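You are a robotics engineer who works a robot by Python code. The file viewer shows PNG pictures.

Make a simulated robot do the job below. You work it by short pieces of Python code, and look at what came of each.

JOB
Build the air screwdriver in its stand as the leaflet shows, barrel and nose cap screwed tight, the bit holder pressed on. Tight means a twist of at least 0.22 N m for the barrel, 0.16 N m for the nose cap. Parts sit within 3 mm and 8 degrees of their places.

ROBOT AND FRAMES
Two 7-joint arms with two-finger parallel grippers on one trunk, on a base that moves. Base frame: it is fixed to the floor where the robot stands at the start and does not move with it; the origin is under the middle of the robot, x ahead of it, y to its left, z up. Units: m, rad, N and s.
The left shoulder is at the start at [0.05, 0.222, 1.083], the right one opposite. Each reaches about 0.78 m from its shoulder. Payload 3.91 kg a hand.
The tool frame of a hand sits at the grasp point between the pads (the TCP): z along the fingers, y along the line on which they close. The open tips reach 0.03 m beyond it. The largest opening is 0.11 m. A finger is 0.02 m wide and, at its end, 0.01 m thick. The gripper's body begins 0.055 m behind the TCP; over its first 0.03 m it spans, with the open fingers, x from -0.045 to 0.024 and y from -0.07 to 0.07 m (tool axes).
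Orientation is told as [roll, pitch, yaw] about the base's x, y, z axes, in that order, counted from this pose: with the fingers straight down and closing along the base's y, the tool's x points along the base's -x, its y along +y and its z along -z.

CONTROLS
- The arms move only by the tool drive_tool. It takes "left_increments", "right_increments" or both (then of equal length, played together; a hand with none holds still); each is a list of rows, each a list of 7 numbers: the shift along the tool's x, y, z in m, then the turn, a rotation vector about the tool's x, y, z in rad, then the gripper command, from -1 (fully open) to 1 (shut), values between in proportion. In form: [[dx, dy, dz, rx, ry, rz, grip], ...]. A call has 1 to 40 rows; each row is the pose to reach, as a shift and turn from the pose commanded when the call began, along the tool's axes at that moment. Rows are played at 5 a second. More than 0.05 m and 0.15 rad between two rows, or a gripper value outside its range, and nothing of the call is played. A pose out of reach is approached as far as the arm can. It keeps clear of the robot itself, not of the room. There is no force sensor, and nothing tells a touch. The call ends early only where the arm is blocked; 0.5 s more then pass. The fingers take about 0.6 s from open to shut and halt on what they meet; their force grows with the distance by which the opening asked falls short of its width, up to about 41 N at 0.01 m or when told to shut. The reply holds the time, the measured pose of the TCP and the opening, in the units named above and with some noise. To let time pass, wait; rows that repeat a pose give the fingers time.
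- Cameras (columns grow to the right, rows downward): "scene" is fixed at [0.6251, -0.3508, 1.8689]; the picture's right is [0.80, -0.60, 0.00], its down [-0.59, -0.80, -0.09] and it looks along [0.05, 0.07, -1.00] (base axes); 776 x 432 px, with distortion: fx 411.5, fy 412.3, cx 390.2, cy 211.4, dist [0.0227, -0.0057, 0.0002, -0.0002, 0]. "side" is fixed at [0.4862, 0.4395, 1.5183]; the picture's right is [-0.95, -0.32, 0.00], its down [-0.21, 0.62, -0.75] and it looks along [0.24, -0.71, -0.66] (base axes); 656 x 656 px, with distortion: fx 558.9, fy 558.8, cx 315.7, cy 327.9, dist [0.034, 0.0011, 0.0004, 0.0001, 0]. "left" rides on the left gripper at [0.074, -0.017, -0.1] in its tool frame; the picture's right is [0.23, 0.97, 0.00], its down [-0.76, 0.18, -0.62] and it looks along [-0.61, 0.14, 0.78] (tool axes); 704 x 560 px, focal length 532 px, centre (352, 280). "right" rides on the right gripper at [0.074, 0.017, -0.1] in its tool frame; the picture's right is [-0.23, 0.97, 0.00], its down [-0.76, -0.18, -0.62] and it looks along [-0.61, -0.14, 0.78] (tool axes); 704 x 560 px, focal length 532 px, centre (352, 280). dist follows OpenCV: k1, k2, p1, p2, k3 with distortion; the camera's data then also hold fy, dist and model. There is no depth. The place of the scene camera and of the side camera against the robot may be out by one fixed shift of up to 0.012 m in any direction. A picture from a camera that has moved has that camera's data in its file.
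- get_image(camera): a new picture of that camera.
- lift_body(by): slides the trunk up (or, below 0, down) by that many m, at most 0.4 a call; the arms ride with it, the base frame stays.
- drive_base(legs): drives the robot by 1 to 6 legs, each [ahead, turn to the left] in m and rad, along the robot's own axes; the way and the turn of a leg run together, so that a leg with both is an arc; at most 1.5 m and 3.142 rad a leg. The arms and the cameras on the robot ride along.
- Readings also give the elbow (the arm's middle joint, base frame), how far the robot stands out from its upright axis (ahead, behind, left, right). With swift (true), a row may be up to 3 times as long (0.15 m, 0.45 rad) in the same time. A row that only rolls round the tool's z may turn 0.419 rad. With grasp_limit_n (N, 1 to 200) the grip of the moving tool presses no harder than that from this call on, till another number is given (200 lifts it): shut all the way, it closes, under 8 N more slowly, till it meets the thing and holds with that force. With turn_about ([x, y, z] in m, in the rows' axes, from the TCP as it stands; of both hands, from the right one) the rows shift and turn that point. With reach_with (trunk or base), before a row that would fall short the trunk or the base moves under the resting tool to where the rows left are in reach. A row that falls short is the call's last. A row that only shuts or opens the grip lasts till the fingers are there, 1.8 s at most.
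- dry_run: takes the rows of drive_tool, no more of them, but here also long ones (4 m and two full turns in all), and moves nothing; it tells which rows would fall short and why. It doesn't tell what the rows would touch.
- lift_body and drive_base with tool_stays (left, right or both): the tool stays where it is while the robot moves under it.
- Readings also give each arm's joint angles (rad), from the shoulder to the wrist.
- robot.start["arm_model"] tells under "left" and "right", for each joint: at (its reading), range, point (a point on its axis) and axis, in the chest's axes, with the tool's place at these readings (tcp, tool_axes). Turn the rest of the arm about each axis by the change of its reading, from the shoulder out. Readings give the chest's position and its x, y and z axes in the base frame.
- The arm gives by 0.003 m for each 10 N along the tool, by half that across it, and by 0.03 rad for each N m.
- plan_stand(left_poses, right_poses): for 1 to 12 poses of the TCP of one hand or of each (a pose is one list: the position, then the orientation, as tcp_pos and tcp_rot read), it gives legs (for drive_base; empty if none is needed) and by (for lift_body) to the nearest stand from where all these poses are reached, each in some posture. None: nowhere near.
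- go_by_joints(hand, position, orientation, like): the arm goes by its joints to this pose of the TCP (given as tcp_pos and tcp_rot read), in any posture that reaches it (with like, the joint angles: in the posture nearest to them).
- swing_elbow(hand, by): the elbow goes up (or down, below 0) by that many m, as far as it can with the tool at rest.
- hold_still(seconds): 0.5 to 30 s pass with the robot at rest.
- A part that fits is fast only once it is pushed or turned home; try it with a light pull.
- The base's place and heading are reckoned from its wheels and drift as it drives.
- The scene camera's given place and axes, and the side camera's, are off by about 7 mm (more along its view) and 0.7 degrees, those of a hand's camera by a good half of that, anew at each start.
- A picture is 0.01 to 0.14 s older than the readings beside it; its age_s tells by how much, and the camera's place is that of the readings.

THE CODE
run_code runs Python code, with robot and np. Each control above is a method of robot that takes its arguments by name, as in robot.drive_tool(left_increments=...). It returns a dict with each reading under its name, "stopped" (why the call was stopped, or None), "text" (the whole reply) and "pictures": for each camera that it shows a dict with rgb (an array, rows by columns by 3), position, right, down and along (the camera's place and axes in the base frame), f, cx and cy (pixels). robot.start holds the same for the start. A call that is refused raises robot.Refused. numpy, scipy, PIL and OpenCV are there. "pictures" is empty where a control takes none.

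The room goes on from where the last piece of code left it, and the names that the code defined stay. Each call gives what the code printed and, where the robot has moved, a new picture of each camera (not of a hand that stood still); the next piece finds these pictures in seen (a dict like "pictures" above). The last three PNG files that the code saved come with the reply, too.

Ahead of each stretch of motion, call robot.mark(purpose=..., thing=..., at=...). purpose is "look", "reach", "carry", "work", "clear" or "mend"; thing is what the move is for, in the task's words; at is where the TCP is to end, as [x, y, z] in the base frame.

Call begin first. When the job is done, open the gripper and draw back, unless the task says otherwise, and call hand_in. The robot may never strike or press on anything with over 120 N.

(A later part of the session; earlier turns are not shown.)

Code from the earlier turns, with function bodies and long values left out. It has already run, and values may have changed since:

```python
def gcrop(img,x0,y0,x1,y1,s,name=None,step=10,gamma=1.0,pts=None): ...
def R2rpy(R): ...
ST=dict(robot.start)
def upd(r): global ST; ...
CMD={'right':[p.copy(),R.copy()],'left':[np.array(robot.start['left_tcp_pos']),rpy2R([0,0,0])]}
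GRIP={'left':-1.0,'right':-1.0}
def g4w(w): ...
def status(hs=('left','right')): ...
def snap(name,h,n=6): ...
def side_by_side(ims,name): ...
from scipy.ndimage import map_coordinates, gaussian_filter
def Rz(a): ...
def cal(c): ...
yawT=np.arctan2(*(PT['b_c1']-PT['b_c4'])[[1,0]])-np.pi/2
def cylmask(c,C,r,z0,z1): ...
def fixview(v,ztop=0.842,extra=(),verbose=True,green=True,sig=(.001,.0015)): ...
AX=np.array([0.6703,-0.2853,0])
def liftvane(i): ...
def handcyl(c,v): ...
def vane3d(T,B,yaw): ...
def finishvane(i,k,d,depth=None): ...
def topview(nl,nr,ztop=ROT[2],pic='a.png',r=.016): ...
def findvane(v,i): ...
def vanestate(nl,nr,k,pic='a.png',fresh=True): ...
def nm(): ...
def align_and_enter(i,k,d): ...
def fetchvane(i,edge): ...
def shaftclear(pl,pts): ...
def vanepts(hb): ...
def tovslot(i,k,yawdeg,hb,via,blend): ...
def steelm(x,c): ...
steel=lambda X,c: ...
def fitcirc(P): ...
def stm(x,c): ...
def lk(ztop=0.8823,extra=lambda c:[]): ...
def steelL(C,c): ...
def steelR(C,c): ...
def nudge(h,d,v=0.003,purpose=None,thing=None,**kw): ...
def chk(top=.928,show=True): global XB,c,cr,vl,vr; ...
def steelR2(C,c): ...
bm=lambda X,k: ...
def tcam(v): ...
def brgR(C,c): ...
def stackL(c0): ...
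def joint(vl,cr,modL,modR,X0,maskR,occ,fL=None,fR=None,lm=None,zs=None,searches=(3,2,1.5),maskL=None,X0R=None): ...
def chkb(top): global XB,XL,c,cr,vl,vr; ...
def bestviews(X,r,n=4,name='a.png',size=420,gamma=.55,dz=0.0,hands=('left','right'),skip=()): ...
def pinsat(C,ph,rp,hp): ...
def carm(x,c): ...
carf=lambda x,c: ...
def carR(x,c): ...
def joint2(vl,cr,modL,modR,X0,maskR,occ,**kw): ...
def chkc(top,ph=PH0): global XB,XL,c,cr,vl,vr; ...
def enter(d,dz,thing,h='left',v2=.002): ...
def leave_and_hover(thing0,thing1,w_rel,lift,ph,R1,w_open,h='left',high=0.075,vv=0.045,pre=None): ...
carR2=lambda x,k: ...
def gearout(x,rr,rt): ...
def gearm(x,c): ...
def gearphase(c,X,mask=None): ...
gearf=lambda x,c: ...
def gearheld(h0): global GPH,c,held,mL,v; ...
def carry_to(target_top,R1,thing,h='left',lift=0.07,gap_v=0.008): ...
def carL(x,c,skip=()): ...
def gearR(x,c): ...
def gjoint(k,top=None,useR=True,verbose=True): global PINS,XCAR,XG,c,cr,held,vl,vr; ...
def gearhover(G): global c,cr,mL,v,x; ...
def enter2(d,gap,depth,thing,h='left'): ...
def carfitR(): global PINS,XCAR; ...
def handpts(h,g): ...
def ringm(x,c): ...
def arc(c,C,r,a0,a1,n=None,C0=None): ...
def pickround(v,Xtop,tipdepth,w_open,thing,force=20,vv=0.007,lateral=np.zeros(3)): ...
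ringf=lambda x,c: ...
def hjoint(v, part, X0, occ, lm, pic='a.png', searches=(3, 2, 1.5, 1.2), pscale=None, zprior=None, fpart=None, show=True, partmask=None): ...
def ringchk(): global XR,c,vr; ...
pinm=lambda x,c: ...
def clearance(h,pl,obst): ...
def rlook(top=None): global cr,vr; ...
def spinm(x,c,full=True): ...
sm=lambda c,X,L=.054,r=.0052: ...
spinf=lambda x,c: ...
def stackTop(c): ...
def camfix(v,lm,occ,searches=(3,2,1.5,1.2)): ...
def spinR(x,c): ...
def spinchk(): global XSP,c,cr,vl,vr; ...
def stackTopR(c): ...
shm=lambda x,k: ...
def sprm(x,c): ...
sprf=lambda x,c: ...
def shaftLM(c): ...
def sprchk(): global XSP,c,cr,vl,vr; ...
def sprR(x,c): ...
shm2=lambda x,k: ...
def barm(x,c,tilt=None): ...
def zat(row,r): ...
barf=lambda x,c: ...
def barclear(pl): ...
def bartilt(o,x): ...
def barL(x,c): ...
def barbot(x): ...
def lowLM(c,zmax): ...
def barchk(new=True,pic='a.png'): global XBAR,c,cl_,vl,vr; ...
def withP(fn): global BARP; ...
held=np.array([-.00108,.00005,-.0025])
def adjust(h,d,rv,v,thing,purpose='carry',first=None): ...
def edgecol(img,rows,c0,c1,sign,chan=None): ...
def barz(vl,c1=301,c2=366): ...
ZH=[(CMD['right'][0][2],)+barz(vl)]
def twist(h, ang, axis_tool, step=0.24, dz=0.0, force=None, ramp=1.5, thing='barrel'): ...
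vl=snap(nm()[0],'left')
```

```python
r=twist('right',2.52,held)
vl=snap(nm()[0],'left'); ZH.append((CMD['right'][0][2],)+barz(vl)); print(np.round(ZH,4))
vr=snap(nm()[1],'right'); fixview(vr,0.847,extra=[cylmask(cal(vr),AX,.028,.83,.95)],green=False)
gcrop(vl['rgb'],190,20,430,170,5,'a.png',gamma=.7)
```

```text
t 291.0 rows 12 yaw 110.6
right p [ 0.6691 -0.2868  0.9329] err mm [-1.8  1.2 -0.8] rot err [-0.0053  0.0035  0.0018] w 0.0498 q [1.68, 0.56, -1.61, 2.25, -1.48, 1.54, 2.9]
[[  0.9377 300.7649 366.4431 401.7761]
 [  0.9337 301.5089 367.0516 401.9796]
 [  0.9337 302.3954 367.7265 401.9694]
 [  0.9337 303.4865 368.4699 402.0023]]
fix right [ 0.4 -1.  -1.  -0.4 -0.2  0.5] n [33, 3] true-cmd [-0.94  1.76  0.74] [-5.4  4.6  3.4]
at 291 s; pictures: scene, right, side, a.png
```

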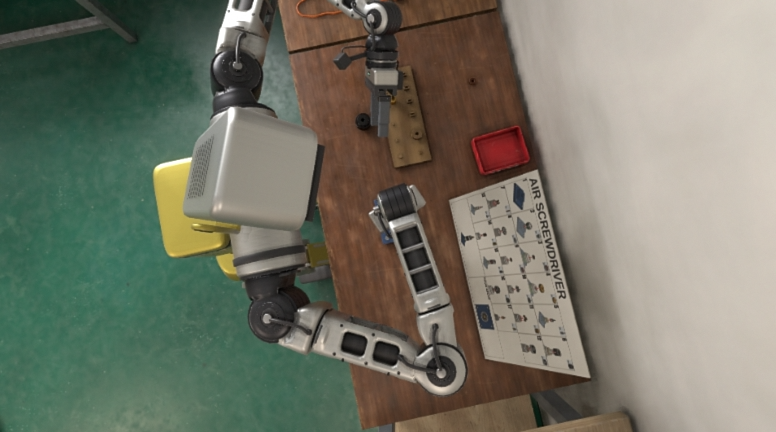

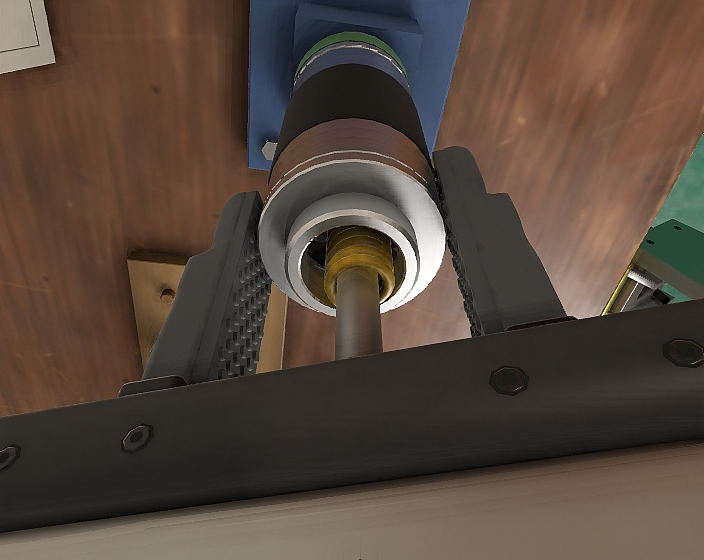

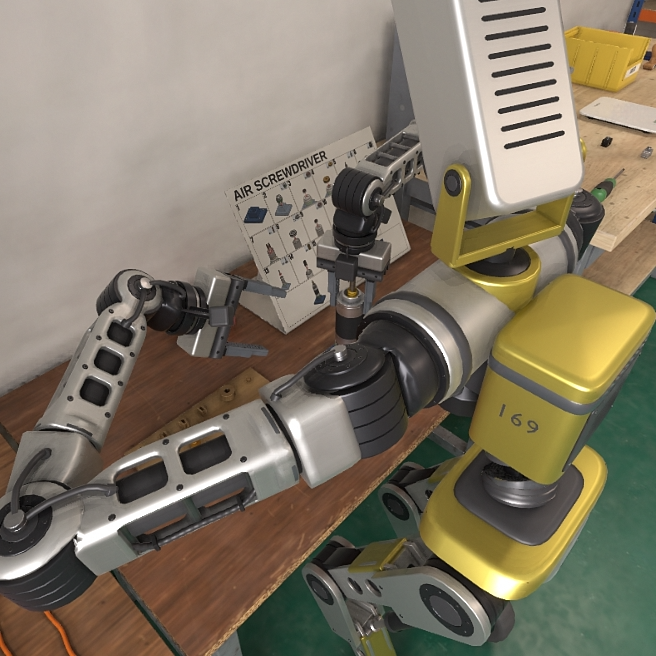

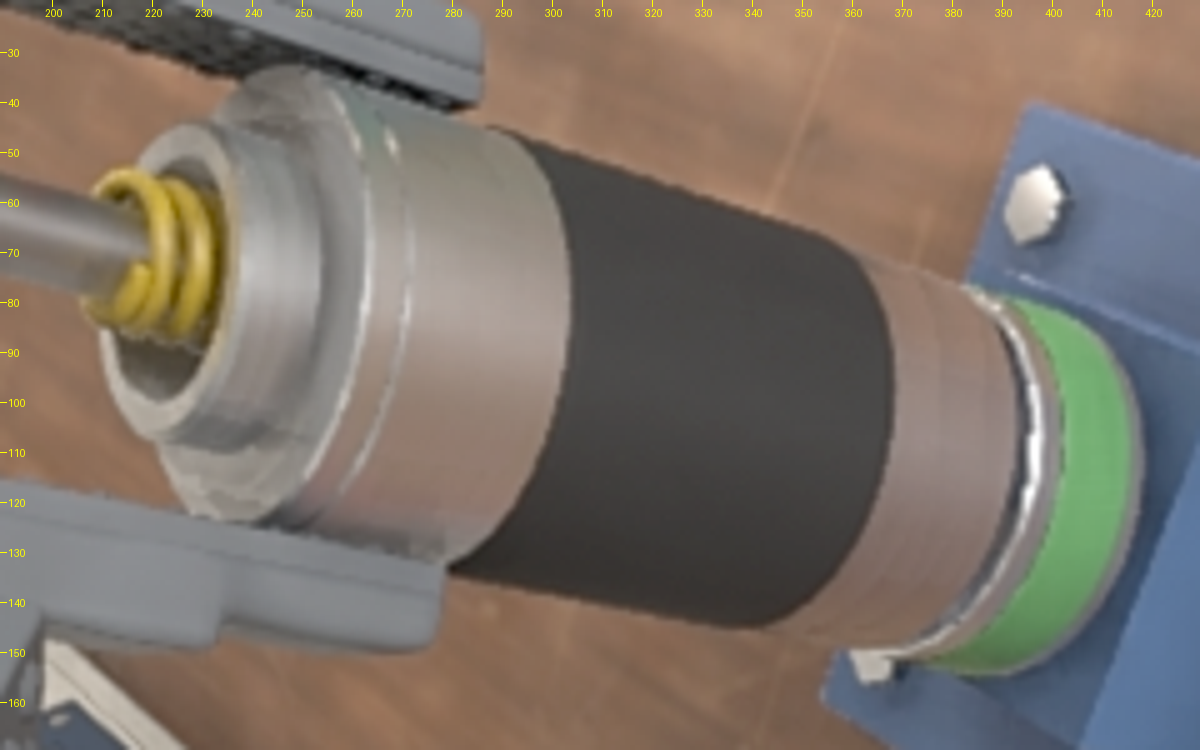

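```python
def rewind(h,ang,axis_tool,w_open,force,thing,step=0.38):
    p0,R0=CMD[h]; ramp=1.5; N=int(np.ceil(abs(ang)/step+ramp)); ta=ramp; tt=np.arange(1,N+1.0); vm=1/(N-ta)
    ss=np.where(tt<ta,.5*vm*tt**2/ta,np.where(tt<=N-ta,vm*(tt-ta/2),1-.5*vm*(N-tt)**2/ta)); g=g4w(w_open)
    a=np.array([axis_tool[0],axis_tool[1],0.])
    rows=[[0.,0.,0.,0.,0.,0.,g]]*2+[[0.,0.,0.,0.,0.,float(-ang*s),g] for s in ss]+[[0.,0.,0.,0.,0.,float(-ang),g],[0.,0.,0.,0.,0.,float(-ang),1.0]]
    R1=R0@Rz(-ang); p1=p0+R0@a-R1@a
    robot.mark(purpose='work',thing=thing,at=p1.tolist())
    r=upd(robot.drive_tool(**{h+'_increments':rows},turn_about=a.tolist(),grasp_limit_n=force)); CMD[h]=[p1,R1]; GRIP[h]=1.0
    if r['stopped']: print('STOPPED',r['stopped'],r['text'])
    print('t',r['time'],'rows',len(rows),'yaw',np.degrees(R2rpy(R1)[2]-yawT).round(1)); status([h]); return r
r=rewind('right',5.66,held,0.064,16,'barrel')
vl=snap(nm()[0],'left'); ZH.append((CMD['right'][0][2],)+barz(vl))
assert not r['stopped'] and abs(ST['right_grip_width']-.0498)<.001
r=twist('right',np.pi,held,dz=.0008)
vl=snap(nm()[0],'left'); ZH.append((CMD['right'][0][2],)+barz(vl)); print(np.round(ZH,4))
gcrop(vl['rgb'],190,20,430,170,5,'a.png',gamma=.7)
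```

```text
t 296.5 rows 21 yaw 74.9
right p [ 0.6679 -0.2852  0.9326] err mm [-2.3  2.5 -1.1] rot err [-0.001   0.0004  0.006 ] w 0.0491 q [1.54, 0.56, -1.48, 2.25, -1.55, 1.64, -2.76]
t 300.0 rows 15 yaw -105.1
right p [ 0.6694 -0.2851  0.932 ] err mm [-2.1  0.9 -0.9] rot err [-0.0016  0.0074 -0.0034] w 0.0491 q [1.52, 0.55, -1.47, 2.25, -1.55, 1.66, 0.39]
[[  0.9377 300.7649 366.4431 401.7761]
 [  0.9337 301.5089 367.0516 401.9796]
 [  0.9337 302.3954 367.7265 401.9694]
 [  0.9337 303.4865 368.4699 402.0023]
 [  0.9337 303.1047 368.3225 401.9231]
 [  0.9329 304.0163 369.1634 401.806 ]]
at 300 s; pictures: scene, right, side, a.png
```

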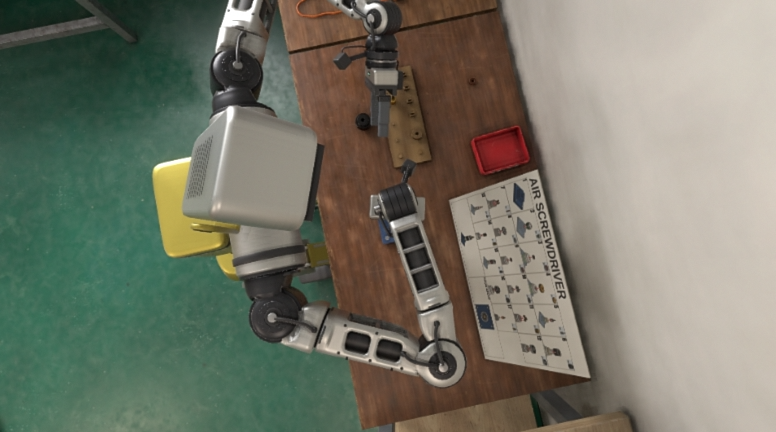

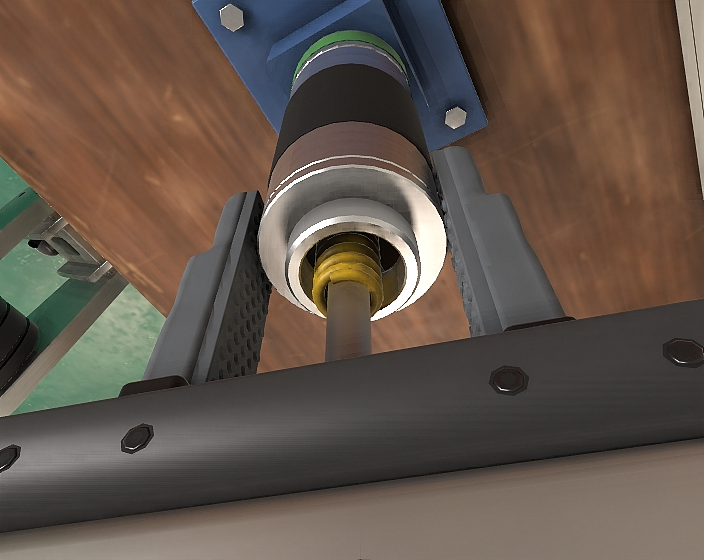

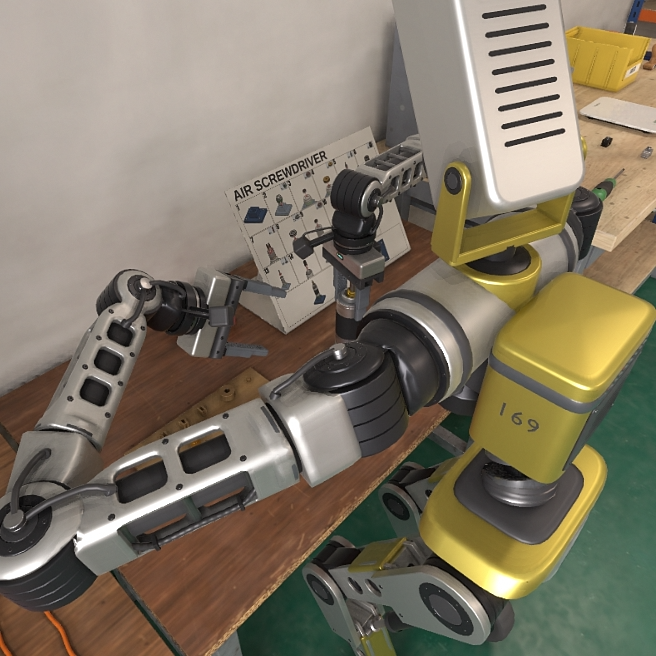

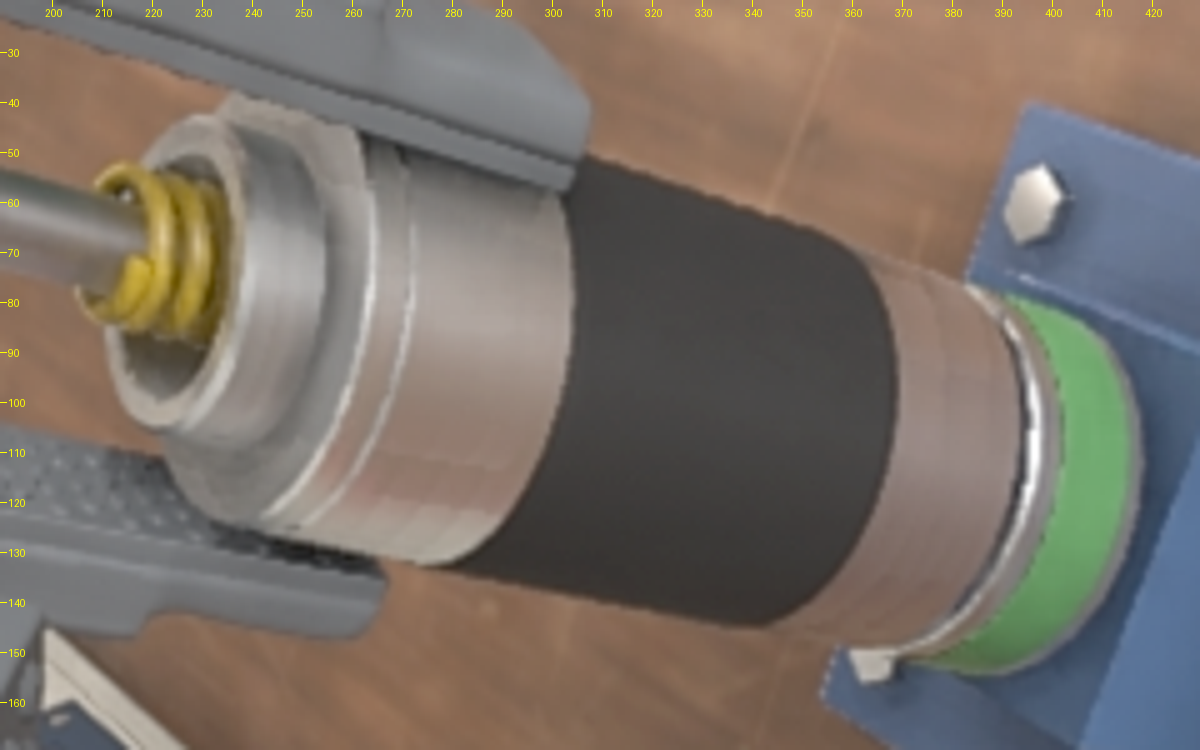

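```python
r=twist('right',2.52,held,dz=.0006)
vl=snap(nm()[0],'left'); ZH.append((CMD['right'][0][2],)+barz(vl)); print(np.round(ZH,4))
gcrop(vl['rgb'],190,20,430,170,5,'a.png',gamma=.7)
```

```text
t 302.7 rows 12 yaw 110.5
right p [ 0.6691 -0.2869  0.9304] err mm [-1.8  1.1 -1.9] rot err [-0.0002  0.0052  0.0044] w 0.0491 q [1.66, 0.56, -1.6, 2.25, -1.5, 1.54, 2.9]
[[  0.9377 300.7649 366.4431 401.7761]
 [  0.9337 301.5089 367.0516 401.9796]
 [  0.9337 302.3954 367.7265 401.9694]
 [  0.9337 303.4865 368.4699 402.0023]
 [  0.9337 303.1047 368.3225 401.9231]
 [  0.9329 304.0163 369.1634 401.806 ]
 [  0.9323 305.6453 370.2443 402.1231]]
at 303 s; pictures: scene, right, side, a.png
```

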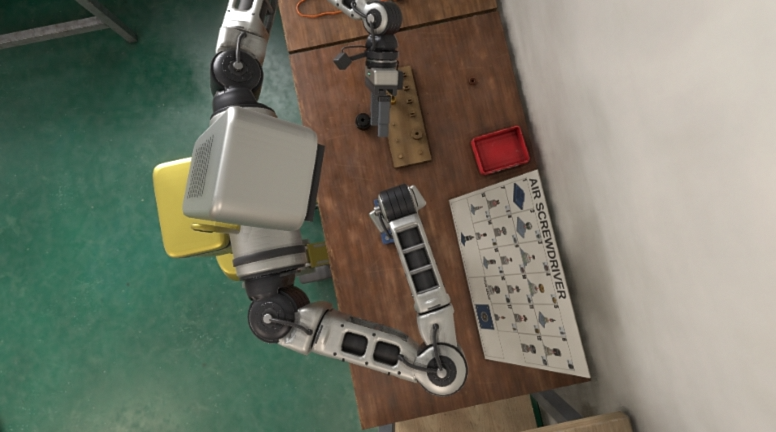

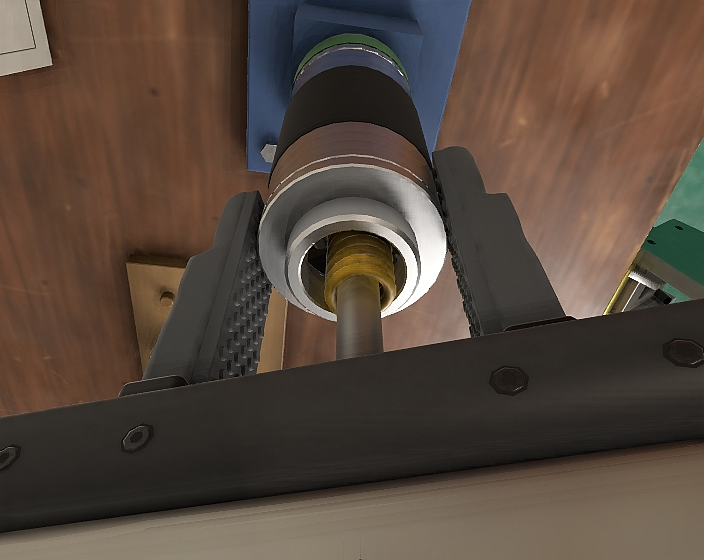

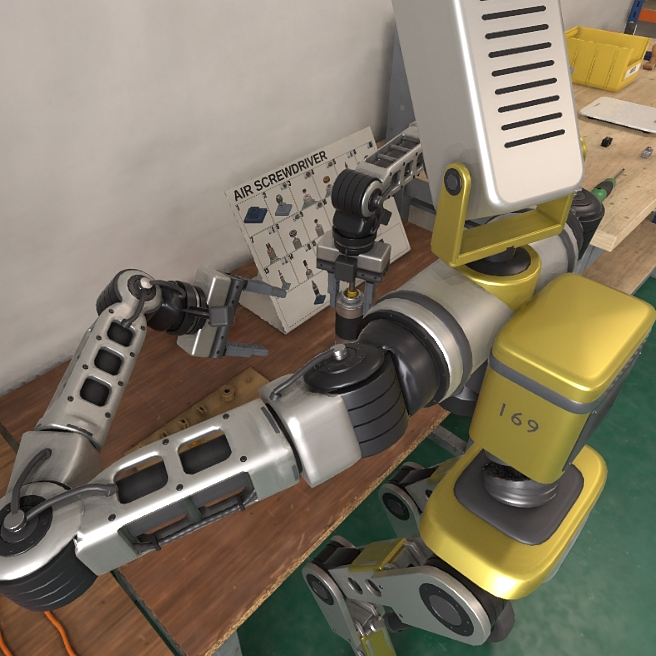

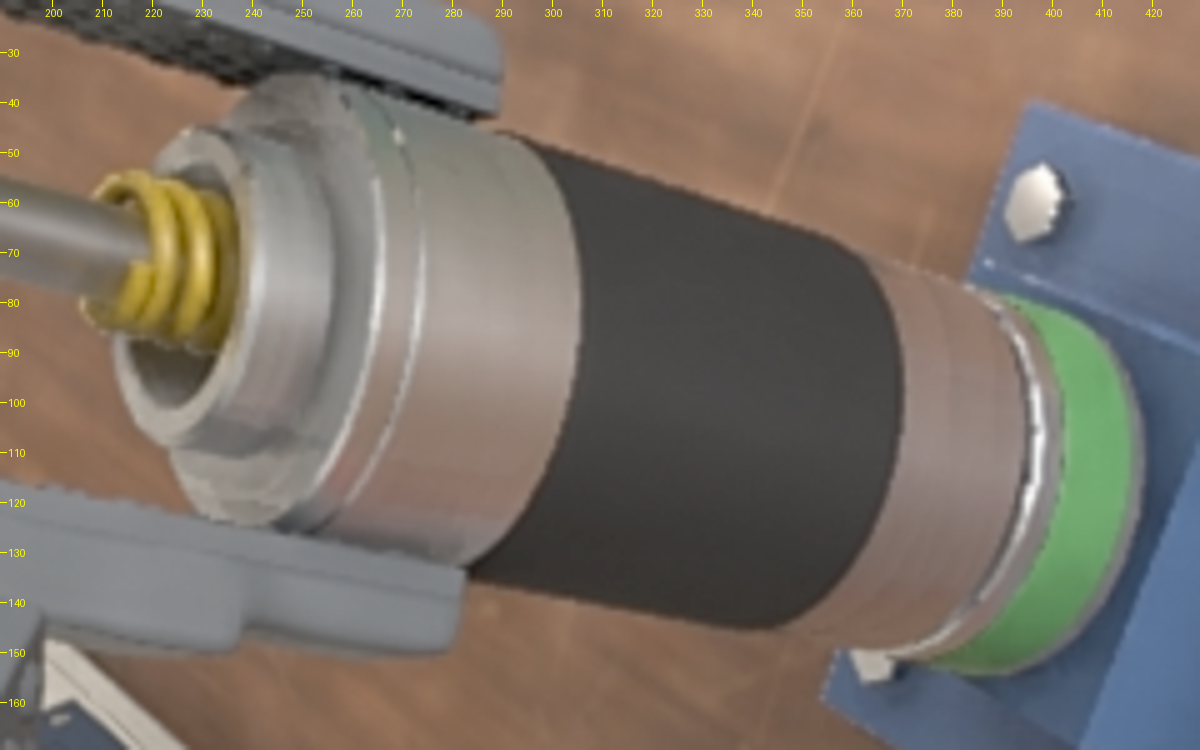

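```python
r=rewind('right',3.6,held,0.064,16,'barrel')
vl=snap(nm()[0],'left'); ZH.append((CMD['right'][0][2],)+barz(vl))
assert not r['stopped'] and abs(ST['right_grip_width']-.0495)<.001
r=twist('right',2.0,held,step=.2,dz=.0003)
vl=snap(nm()[0],'left'); ZH.append((CMD['right'][0][2],)+barz(vl)); print(np.round([(z,a-g,b-g) for z,a,b,g in ZH],4))
gcrop(vl['rgb'],190,20,430,170,5,'a.png',gamma=.7)
```

```text
t 307.0 rows 15 yaw -43.2
right p [ 0.6669 -0.2837  0.9313] err mm [-3.5  2.2 -1. ] rot err [-0.0008  0.0005  0.0056] w 0.0496 q [1.6, 0.56, -1.55, 2.26, -1.54, 1.58, -0.69]
t 309.7 rows 12 yaw 202.2
right p [ 0.6691 -0.2853  0.9306] err mm [-2.9  1.6 -1.4] rot err [-0.0021  0.0042  0.0014] w 0.0496 q [1.63, 0.56, -1.58, 2.25, -1.52, 1.56, 1.3]
[[   0.9377 -101.0112  -35.333 ]
 [   0.9337 -100.4707  -34.9281]
 [   0.9337  -99.574   -34.2428]
 [   0.9337  -98.5158  -33.5324]
 [   0.9337  -98.8184  -33.6006]
 [   0.9329  -97.7897  -32.6426]
 [   0.9323  -96.4778  -31.8788]
 [   0.9323  -96.6579  -31.9313]
 [   0.932   -92.564   -31.4667]]
at 310 s; pictures: scene, right, side, a.png
```

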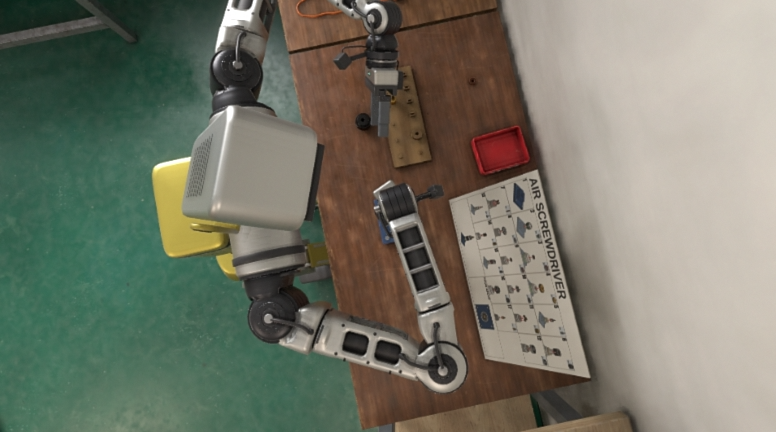

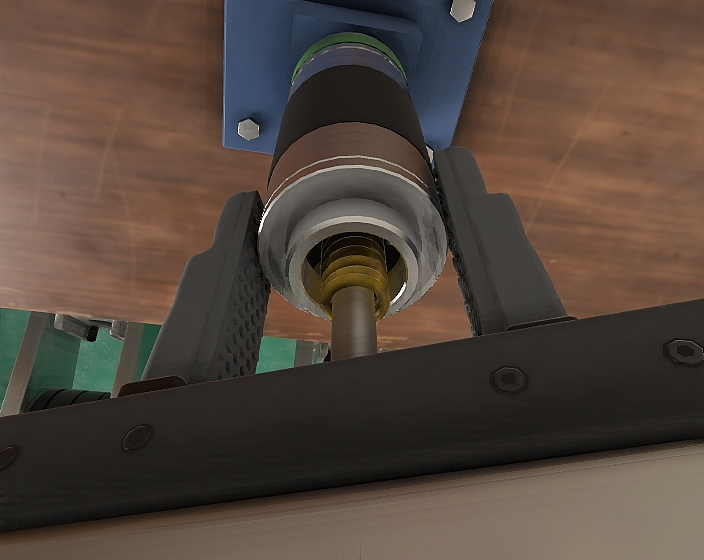

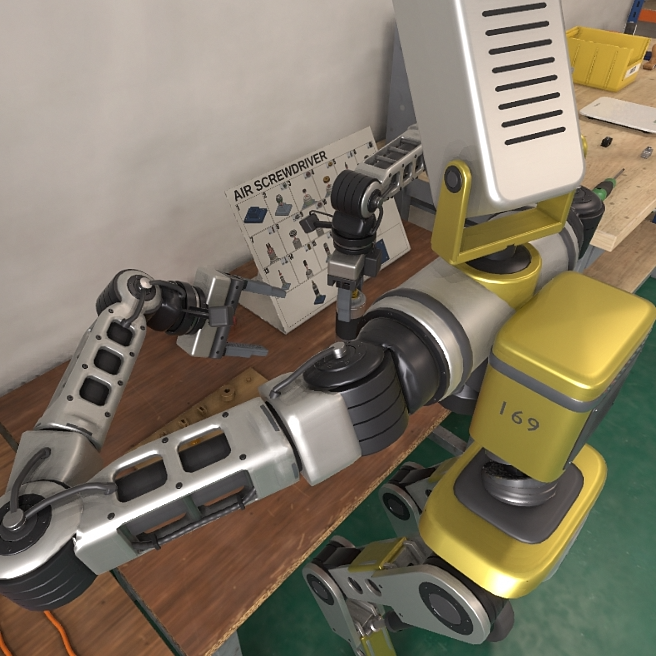

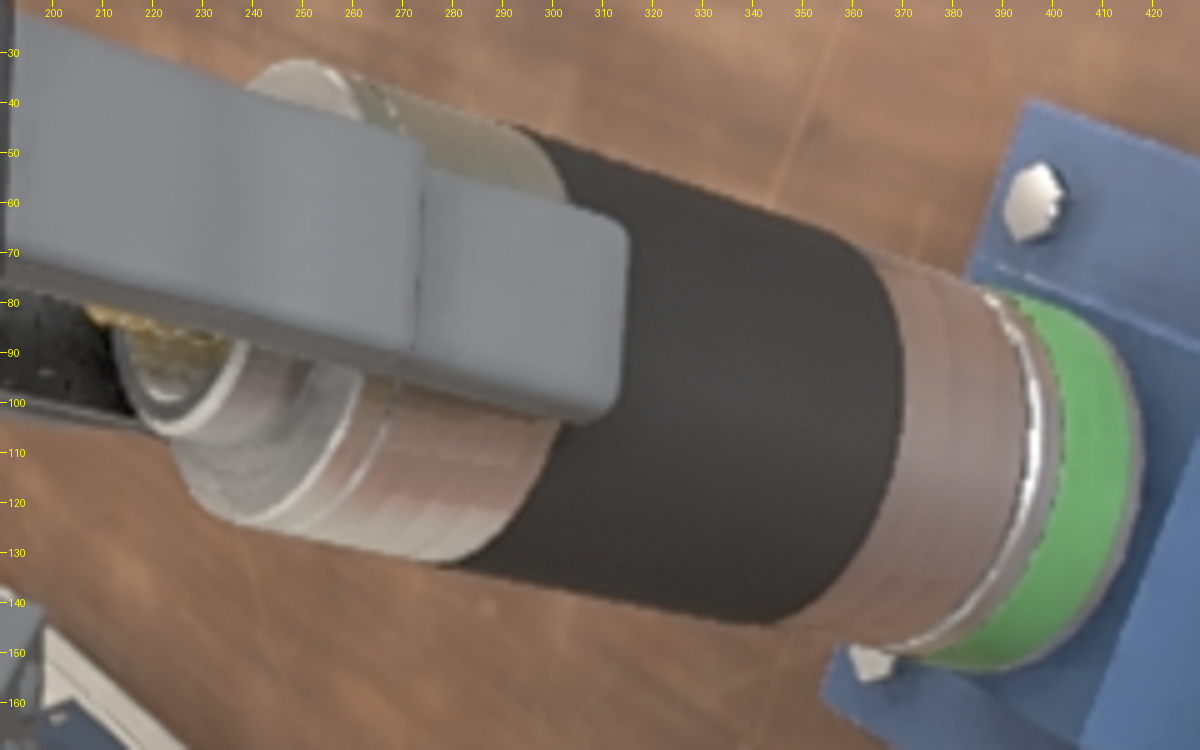

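```python
r=twist('right',1.6,held,step=.18,dz=.0003)
vl=snap(nm()[0],'left'); ZH.append((CMD['right'][0][2],)+barz(vl)); print(np.round([(z,a-g,b-g) for z,a,b,g in ZH[-4:]],4))
vr=snap(nm()[1],'right'); fixview(vr,0.847,extra=[cylmask(cal(vr),AX,.028,.83,.95)],green=False)
gcrop(vl['rgb'],190,20,430,170,5,'a.png',gamma=.7)
```

```text
t 312.3 rows 11 yaw 110.5
right p [ 0.669  -0.2859  0.9299] err mm [-1.9  2.1 -1.8] rot err [0.0011 0.0081 0.0024] w 0.0495 q [1.67, 0.56, -1.62, 2.25, -1.51, 1.52, 2.89]
[[  0.9323 -96.4778 -31.8788]
 [  0.9323 -96.6579 -31.9313]
 [  0.932  -92.564  -31.4667]
 [  0.9317 -95.7419 -30.9792]]
fix right [ 1.   0.3  0.2  0.3 -0.3  0. ] n [32, 5] true-cmd [-0.98  1.25 -0.95] [-1.3  7.7  2.9]
at 312 s; pictures: scene, right, side, a.png
```

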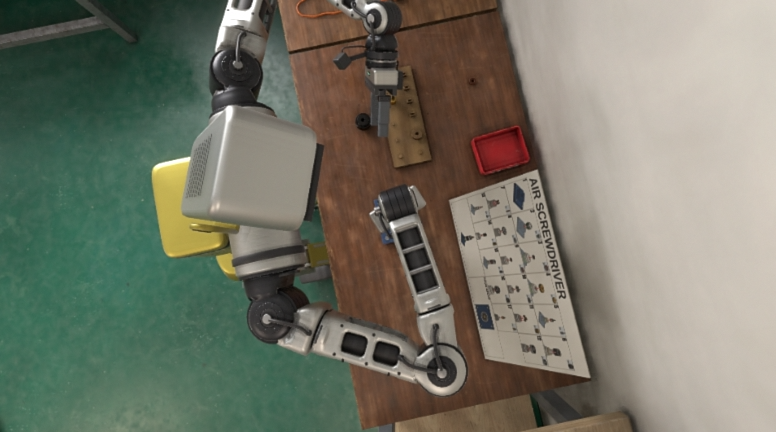

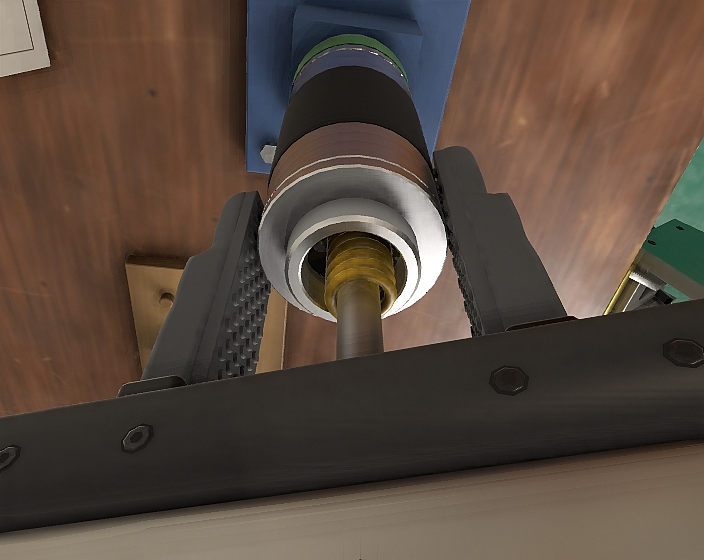

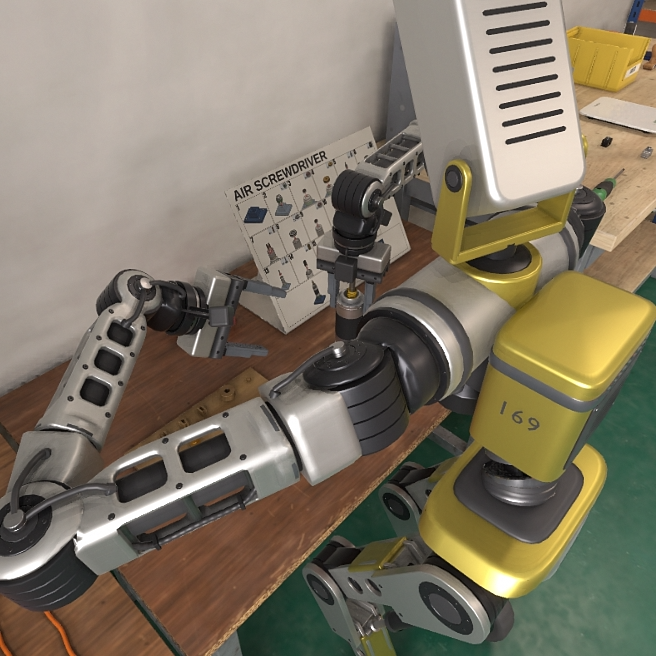

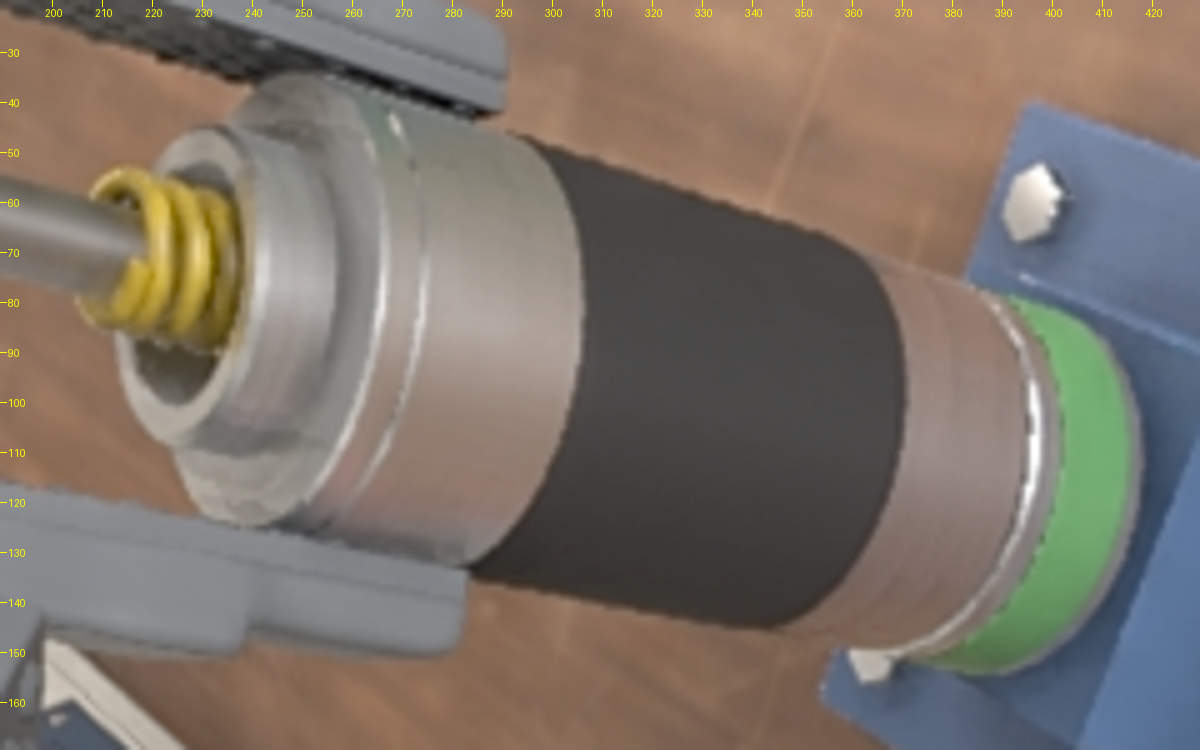

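```python
r=rewind('right',4.4,held,0.064,16,'barrel')
vl=snap(nm()[0],'left'); ZH.append((CMD['right'][0][2],)+barz(vl))
assert not r['stopped'] and abs(ST['right_grip_width']-.0495)<.001
r=twist('right',2.0,held,step=.18,dz=.0003)
vl=snap(nm()[0],'left'); ZH.append((CMD['right'][0][2],)+barz(vl)); print(np.round([(z,a-g,b-g) for z,a,b,g in ZH[-4:]],4))
vr=snap(nm()[1],'right'); fixview(vr,0.847,extra=[cylmask(cal(vr),AX,.028,.83,.95)],green=False)
gcrop(vl['rgb'],190,20,430,170,5,'a.png',gamma=.7)
```

```text
t 317.5 rows 18 yaw 2.6
right p [ 0.668  -0.2853  0.9317] err mm [-1.9  1.2  0. ] rot err [-0.0008  0.0028  0.0016] w 0.0496 q [1.58, 0.56, -1.53, 2.26, -1.55, 1.6, -1.49]
t 320.4 rows 13 yaw -112.0
right p [ 0.6697 -0.2835  0.9294] err mm [-2.   2.6 -2. ] rot err [-0.0015  0.0078  0.0026] w 0.0496 q [1.59, 0.55, -1.54, 2.24, -1.53, 1.6, 0.51]
[[  0.932  -92.564  -31.4667]
 [  0.9317 -95.7419 -30.9792]
 [  0.9317 -91.4709 -30.9835]
 [  0.9314 -94.3715 -30.0825]]
fix right [ 1.1 -0.7  0.2 -0.2 -0.1  1. ] n [31, 36] true-cmd [-1.13  1.67 -0.61] [-2.1  7.5  3.7]
at 320 s; pictures: scene, right, side, a.png
```

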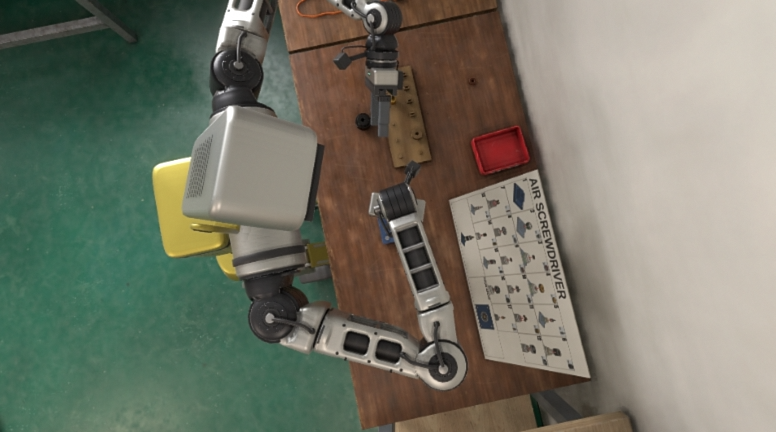

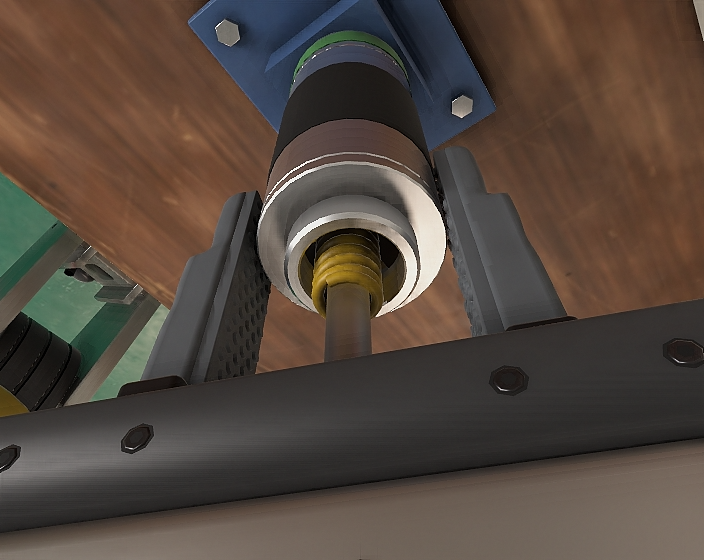

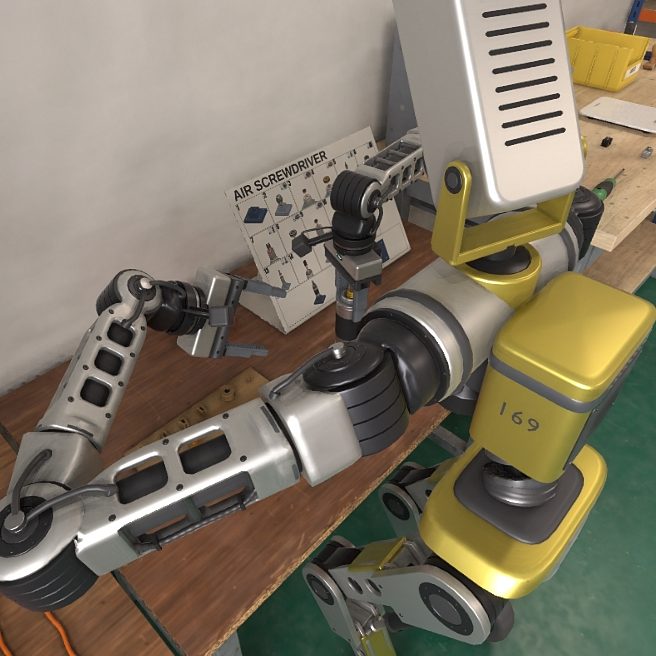

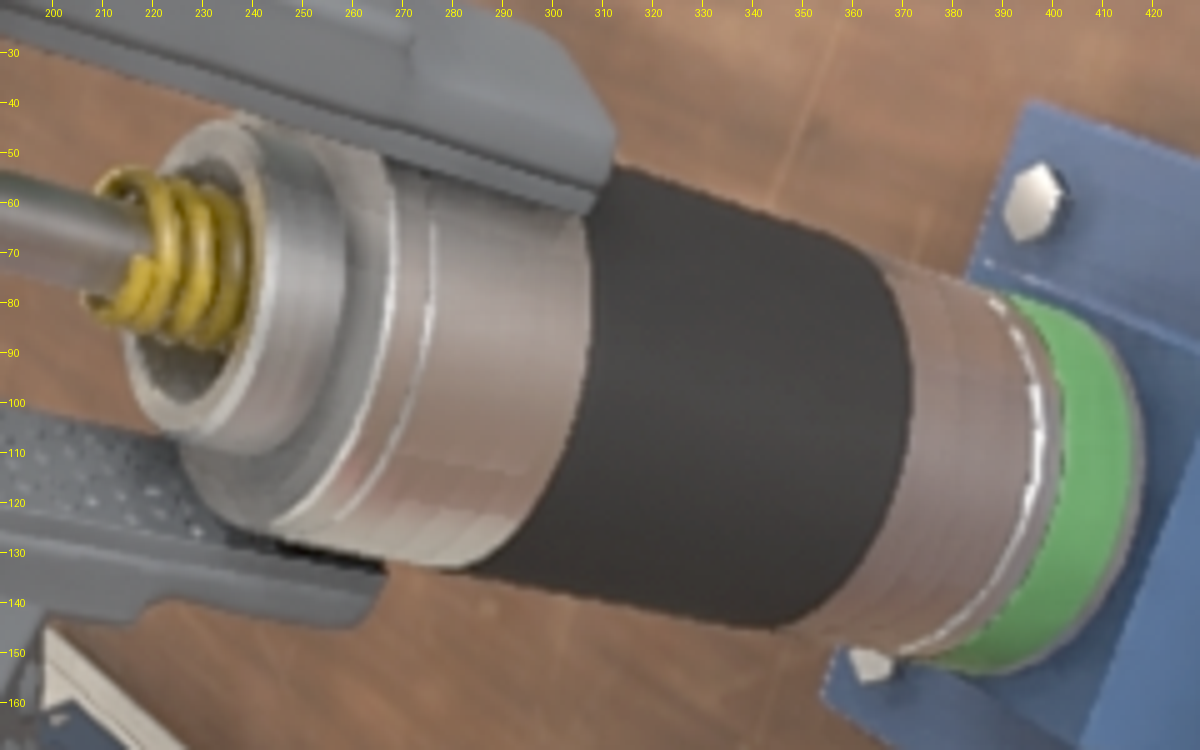

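```python
r=twist('right',2.42,held,step=.18,dz=.0005)
vl=snap(nm()[0],'left'); ZH.append((CMD['right'][0][2],)+barz(vl)); print(np.round([(z,a-g,b-g) for z,a,b,g in ZH[-4:]],4))
vr=snap(nm()[1],'right'); fixview(vr,0.847,extra=[cylmask(cal(vr),AX,.028,.83,.95)],green=False)
gcrop(vl['rgb'],190,20,430,170,5,'a.png',gamma=.7)
```

```text
t 323.8 rows 15 yaw 109.4
right p [ 0.6681 -0.2852  0.9287] err mm [-2.7  2.8 -2.2] rot err [-0.0004  0.0032  0.0104] w 0.0497 q [1.65, 0.56, -1.6, 2.25, -1.51, 1.54, 2.91]
[[  0.9317 -95.7419 -30.9792]
 [  0.9317 -91.4709 -30.9835]
 [  0.9314 -94.3715 -30.0825]
 [  0.9309 -94.1153 -29.7808]]
fix right [ 1.2  0.3  1.5  0.3 -0.4  0.1] n [32, 3] true-cmd [-0.92  1.5  -0.69] [-3.7  5.5 10.1]
at 324 s; pictures: scene, right, side, a.png
```

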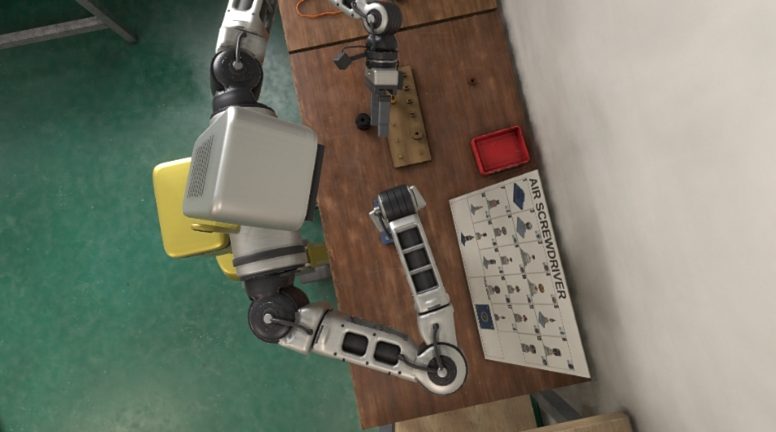

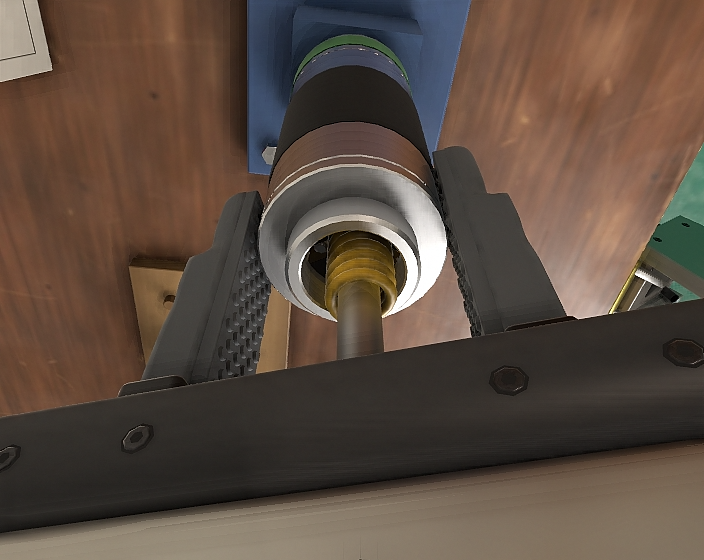

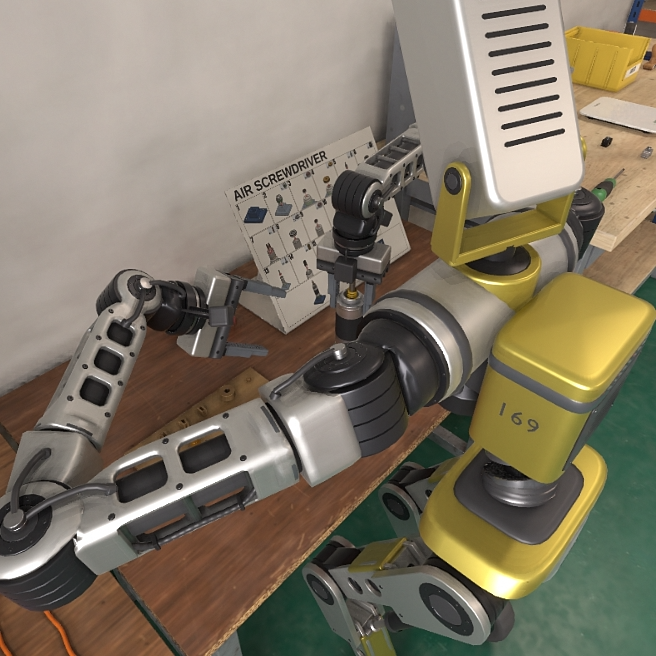

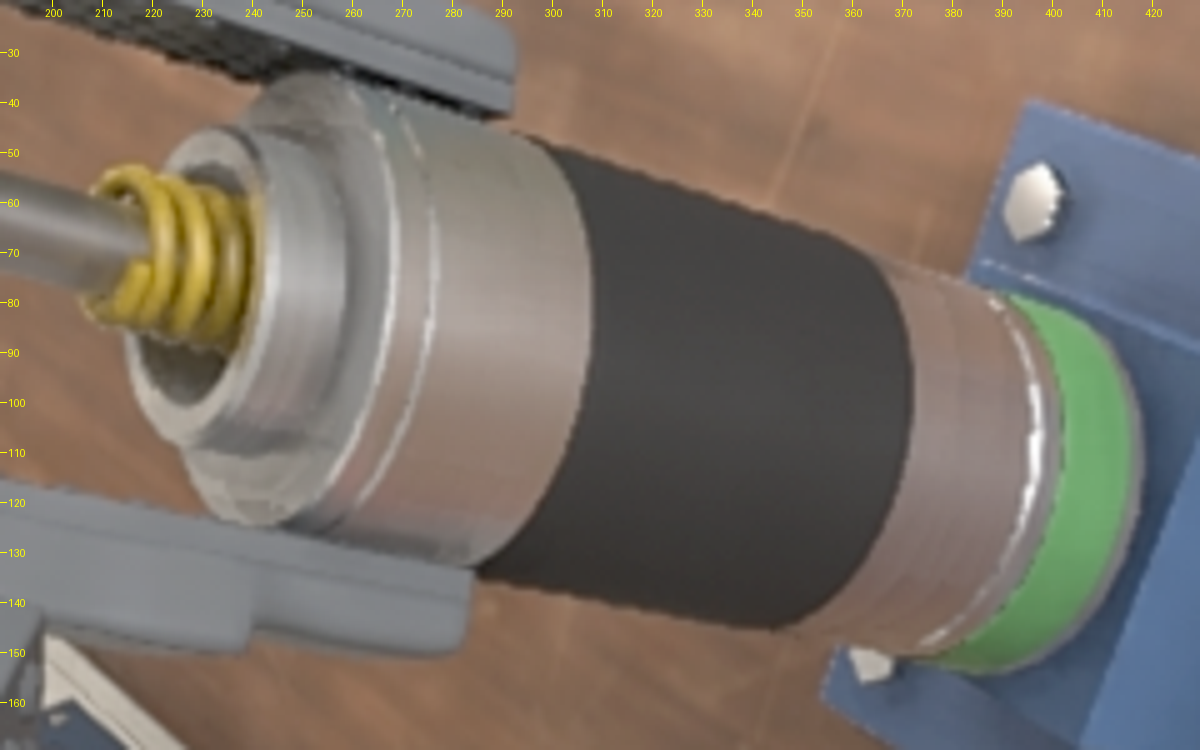

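```python
r=rewind('right',1.6,held,0.062,20,'barrel')
vl=snap(nm()[0],'left'); ZH.append((CMD['right'][0][2],)+barz(vl)); VB0=vl
vr=snap(nm()[1],'right'); fixview(vr,0.847,extra=[cylmask(cal(vr),AX,.028,.83,.95)],green=False); VR0=vr
assert not r['stopped'] and abs(ST['right_grip_width']-.0495)<.001
r=twist('right',0.45,held,step=.09)
vl=snap(nm()[0],'left'); ZH.append((CMD['right'][0][2],)+barz(vl)); print(np.round([(z,a-g,b-g) for z,a,b,g in ZH[-4:]],4))
vr=snap(nm()[1],'right'); fixview(vr,0.847,extra=[cylmask(cal(vr),AX,.028,.83,.95)],green=False)
side_by_side([gcrop(k['rgb'],240,10,460,330,3,gamma=.8,step=20) for k in (VR0,vr)],'a.png')
```

```text
t 326.9 rows 10 yaw 201.1
right p [ 0.6698 -0.2852  0.9294] err mm [-2.2  1.7 -1.5] rot err [-0.0003  0.0021  0.0044] w 0.0497 q [1.61, 0.56, -1.57, 2.25, -1.54, 1.57, 1.32]
fix right [ 0.3 -0.4  0.7  0.   0.1  0.9] n [38, 29] true-cmd [-1.2   1.36 -1.5 ] [-0.8  3.   5.9]
t 328.7 rows 7 yaw 175.3
right p [ 0.67   -0.2856  0.9294] err mm [-1.9  1.8 -1.5] rot err [-0.      0.0035  0.0184] w 0.0494 q [1.63, 0.56, -1.59, 2.25, -1.53, 1.55, 1.75]
[[  0.9314 -94.3715 -30.0825]
 [  0.9309 -94.1153 -29.7808]
 [  0.9309 -90.5894 -29.8101]
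 [  0.9309 -94.0951 -29.7954]]
fix right [ 0.7 -0.6 -0.7 -0.4 -0.2  0.7] n [36, 36] true-cmd [-0.75  1.62 -1.33] [-2.2  5.  21. ]
at 329 s; pictures: scene, right, side, a.png
```

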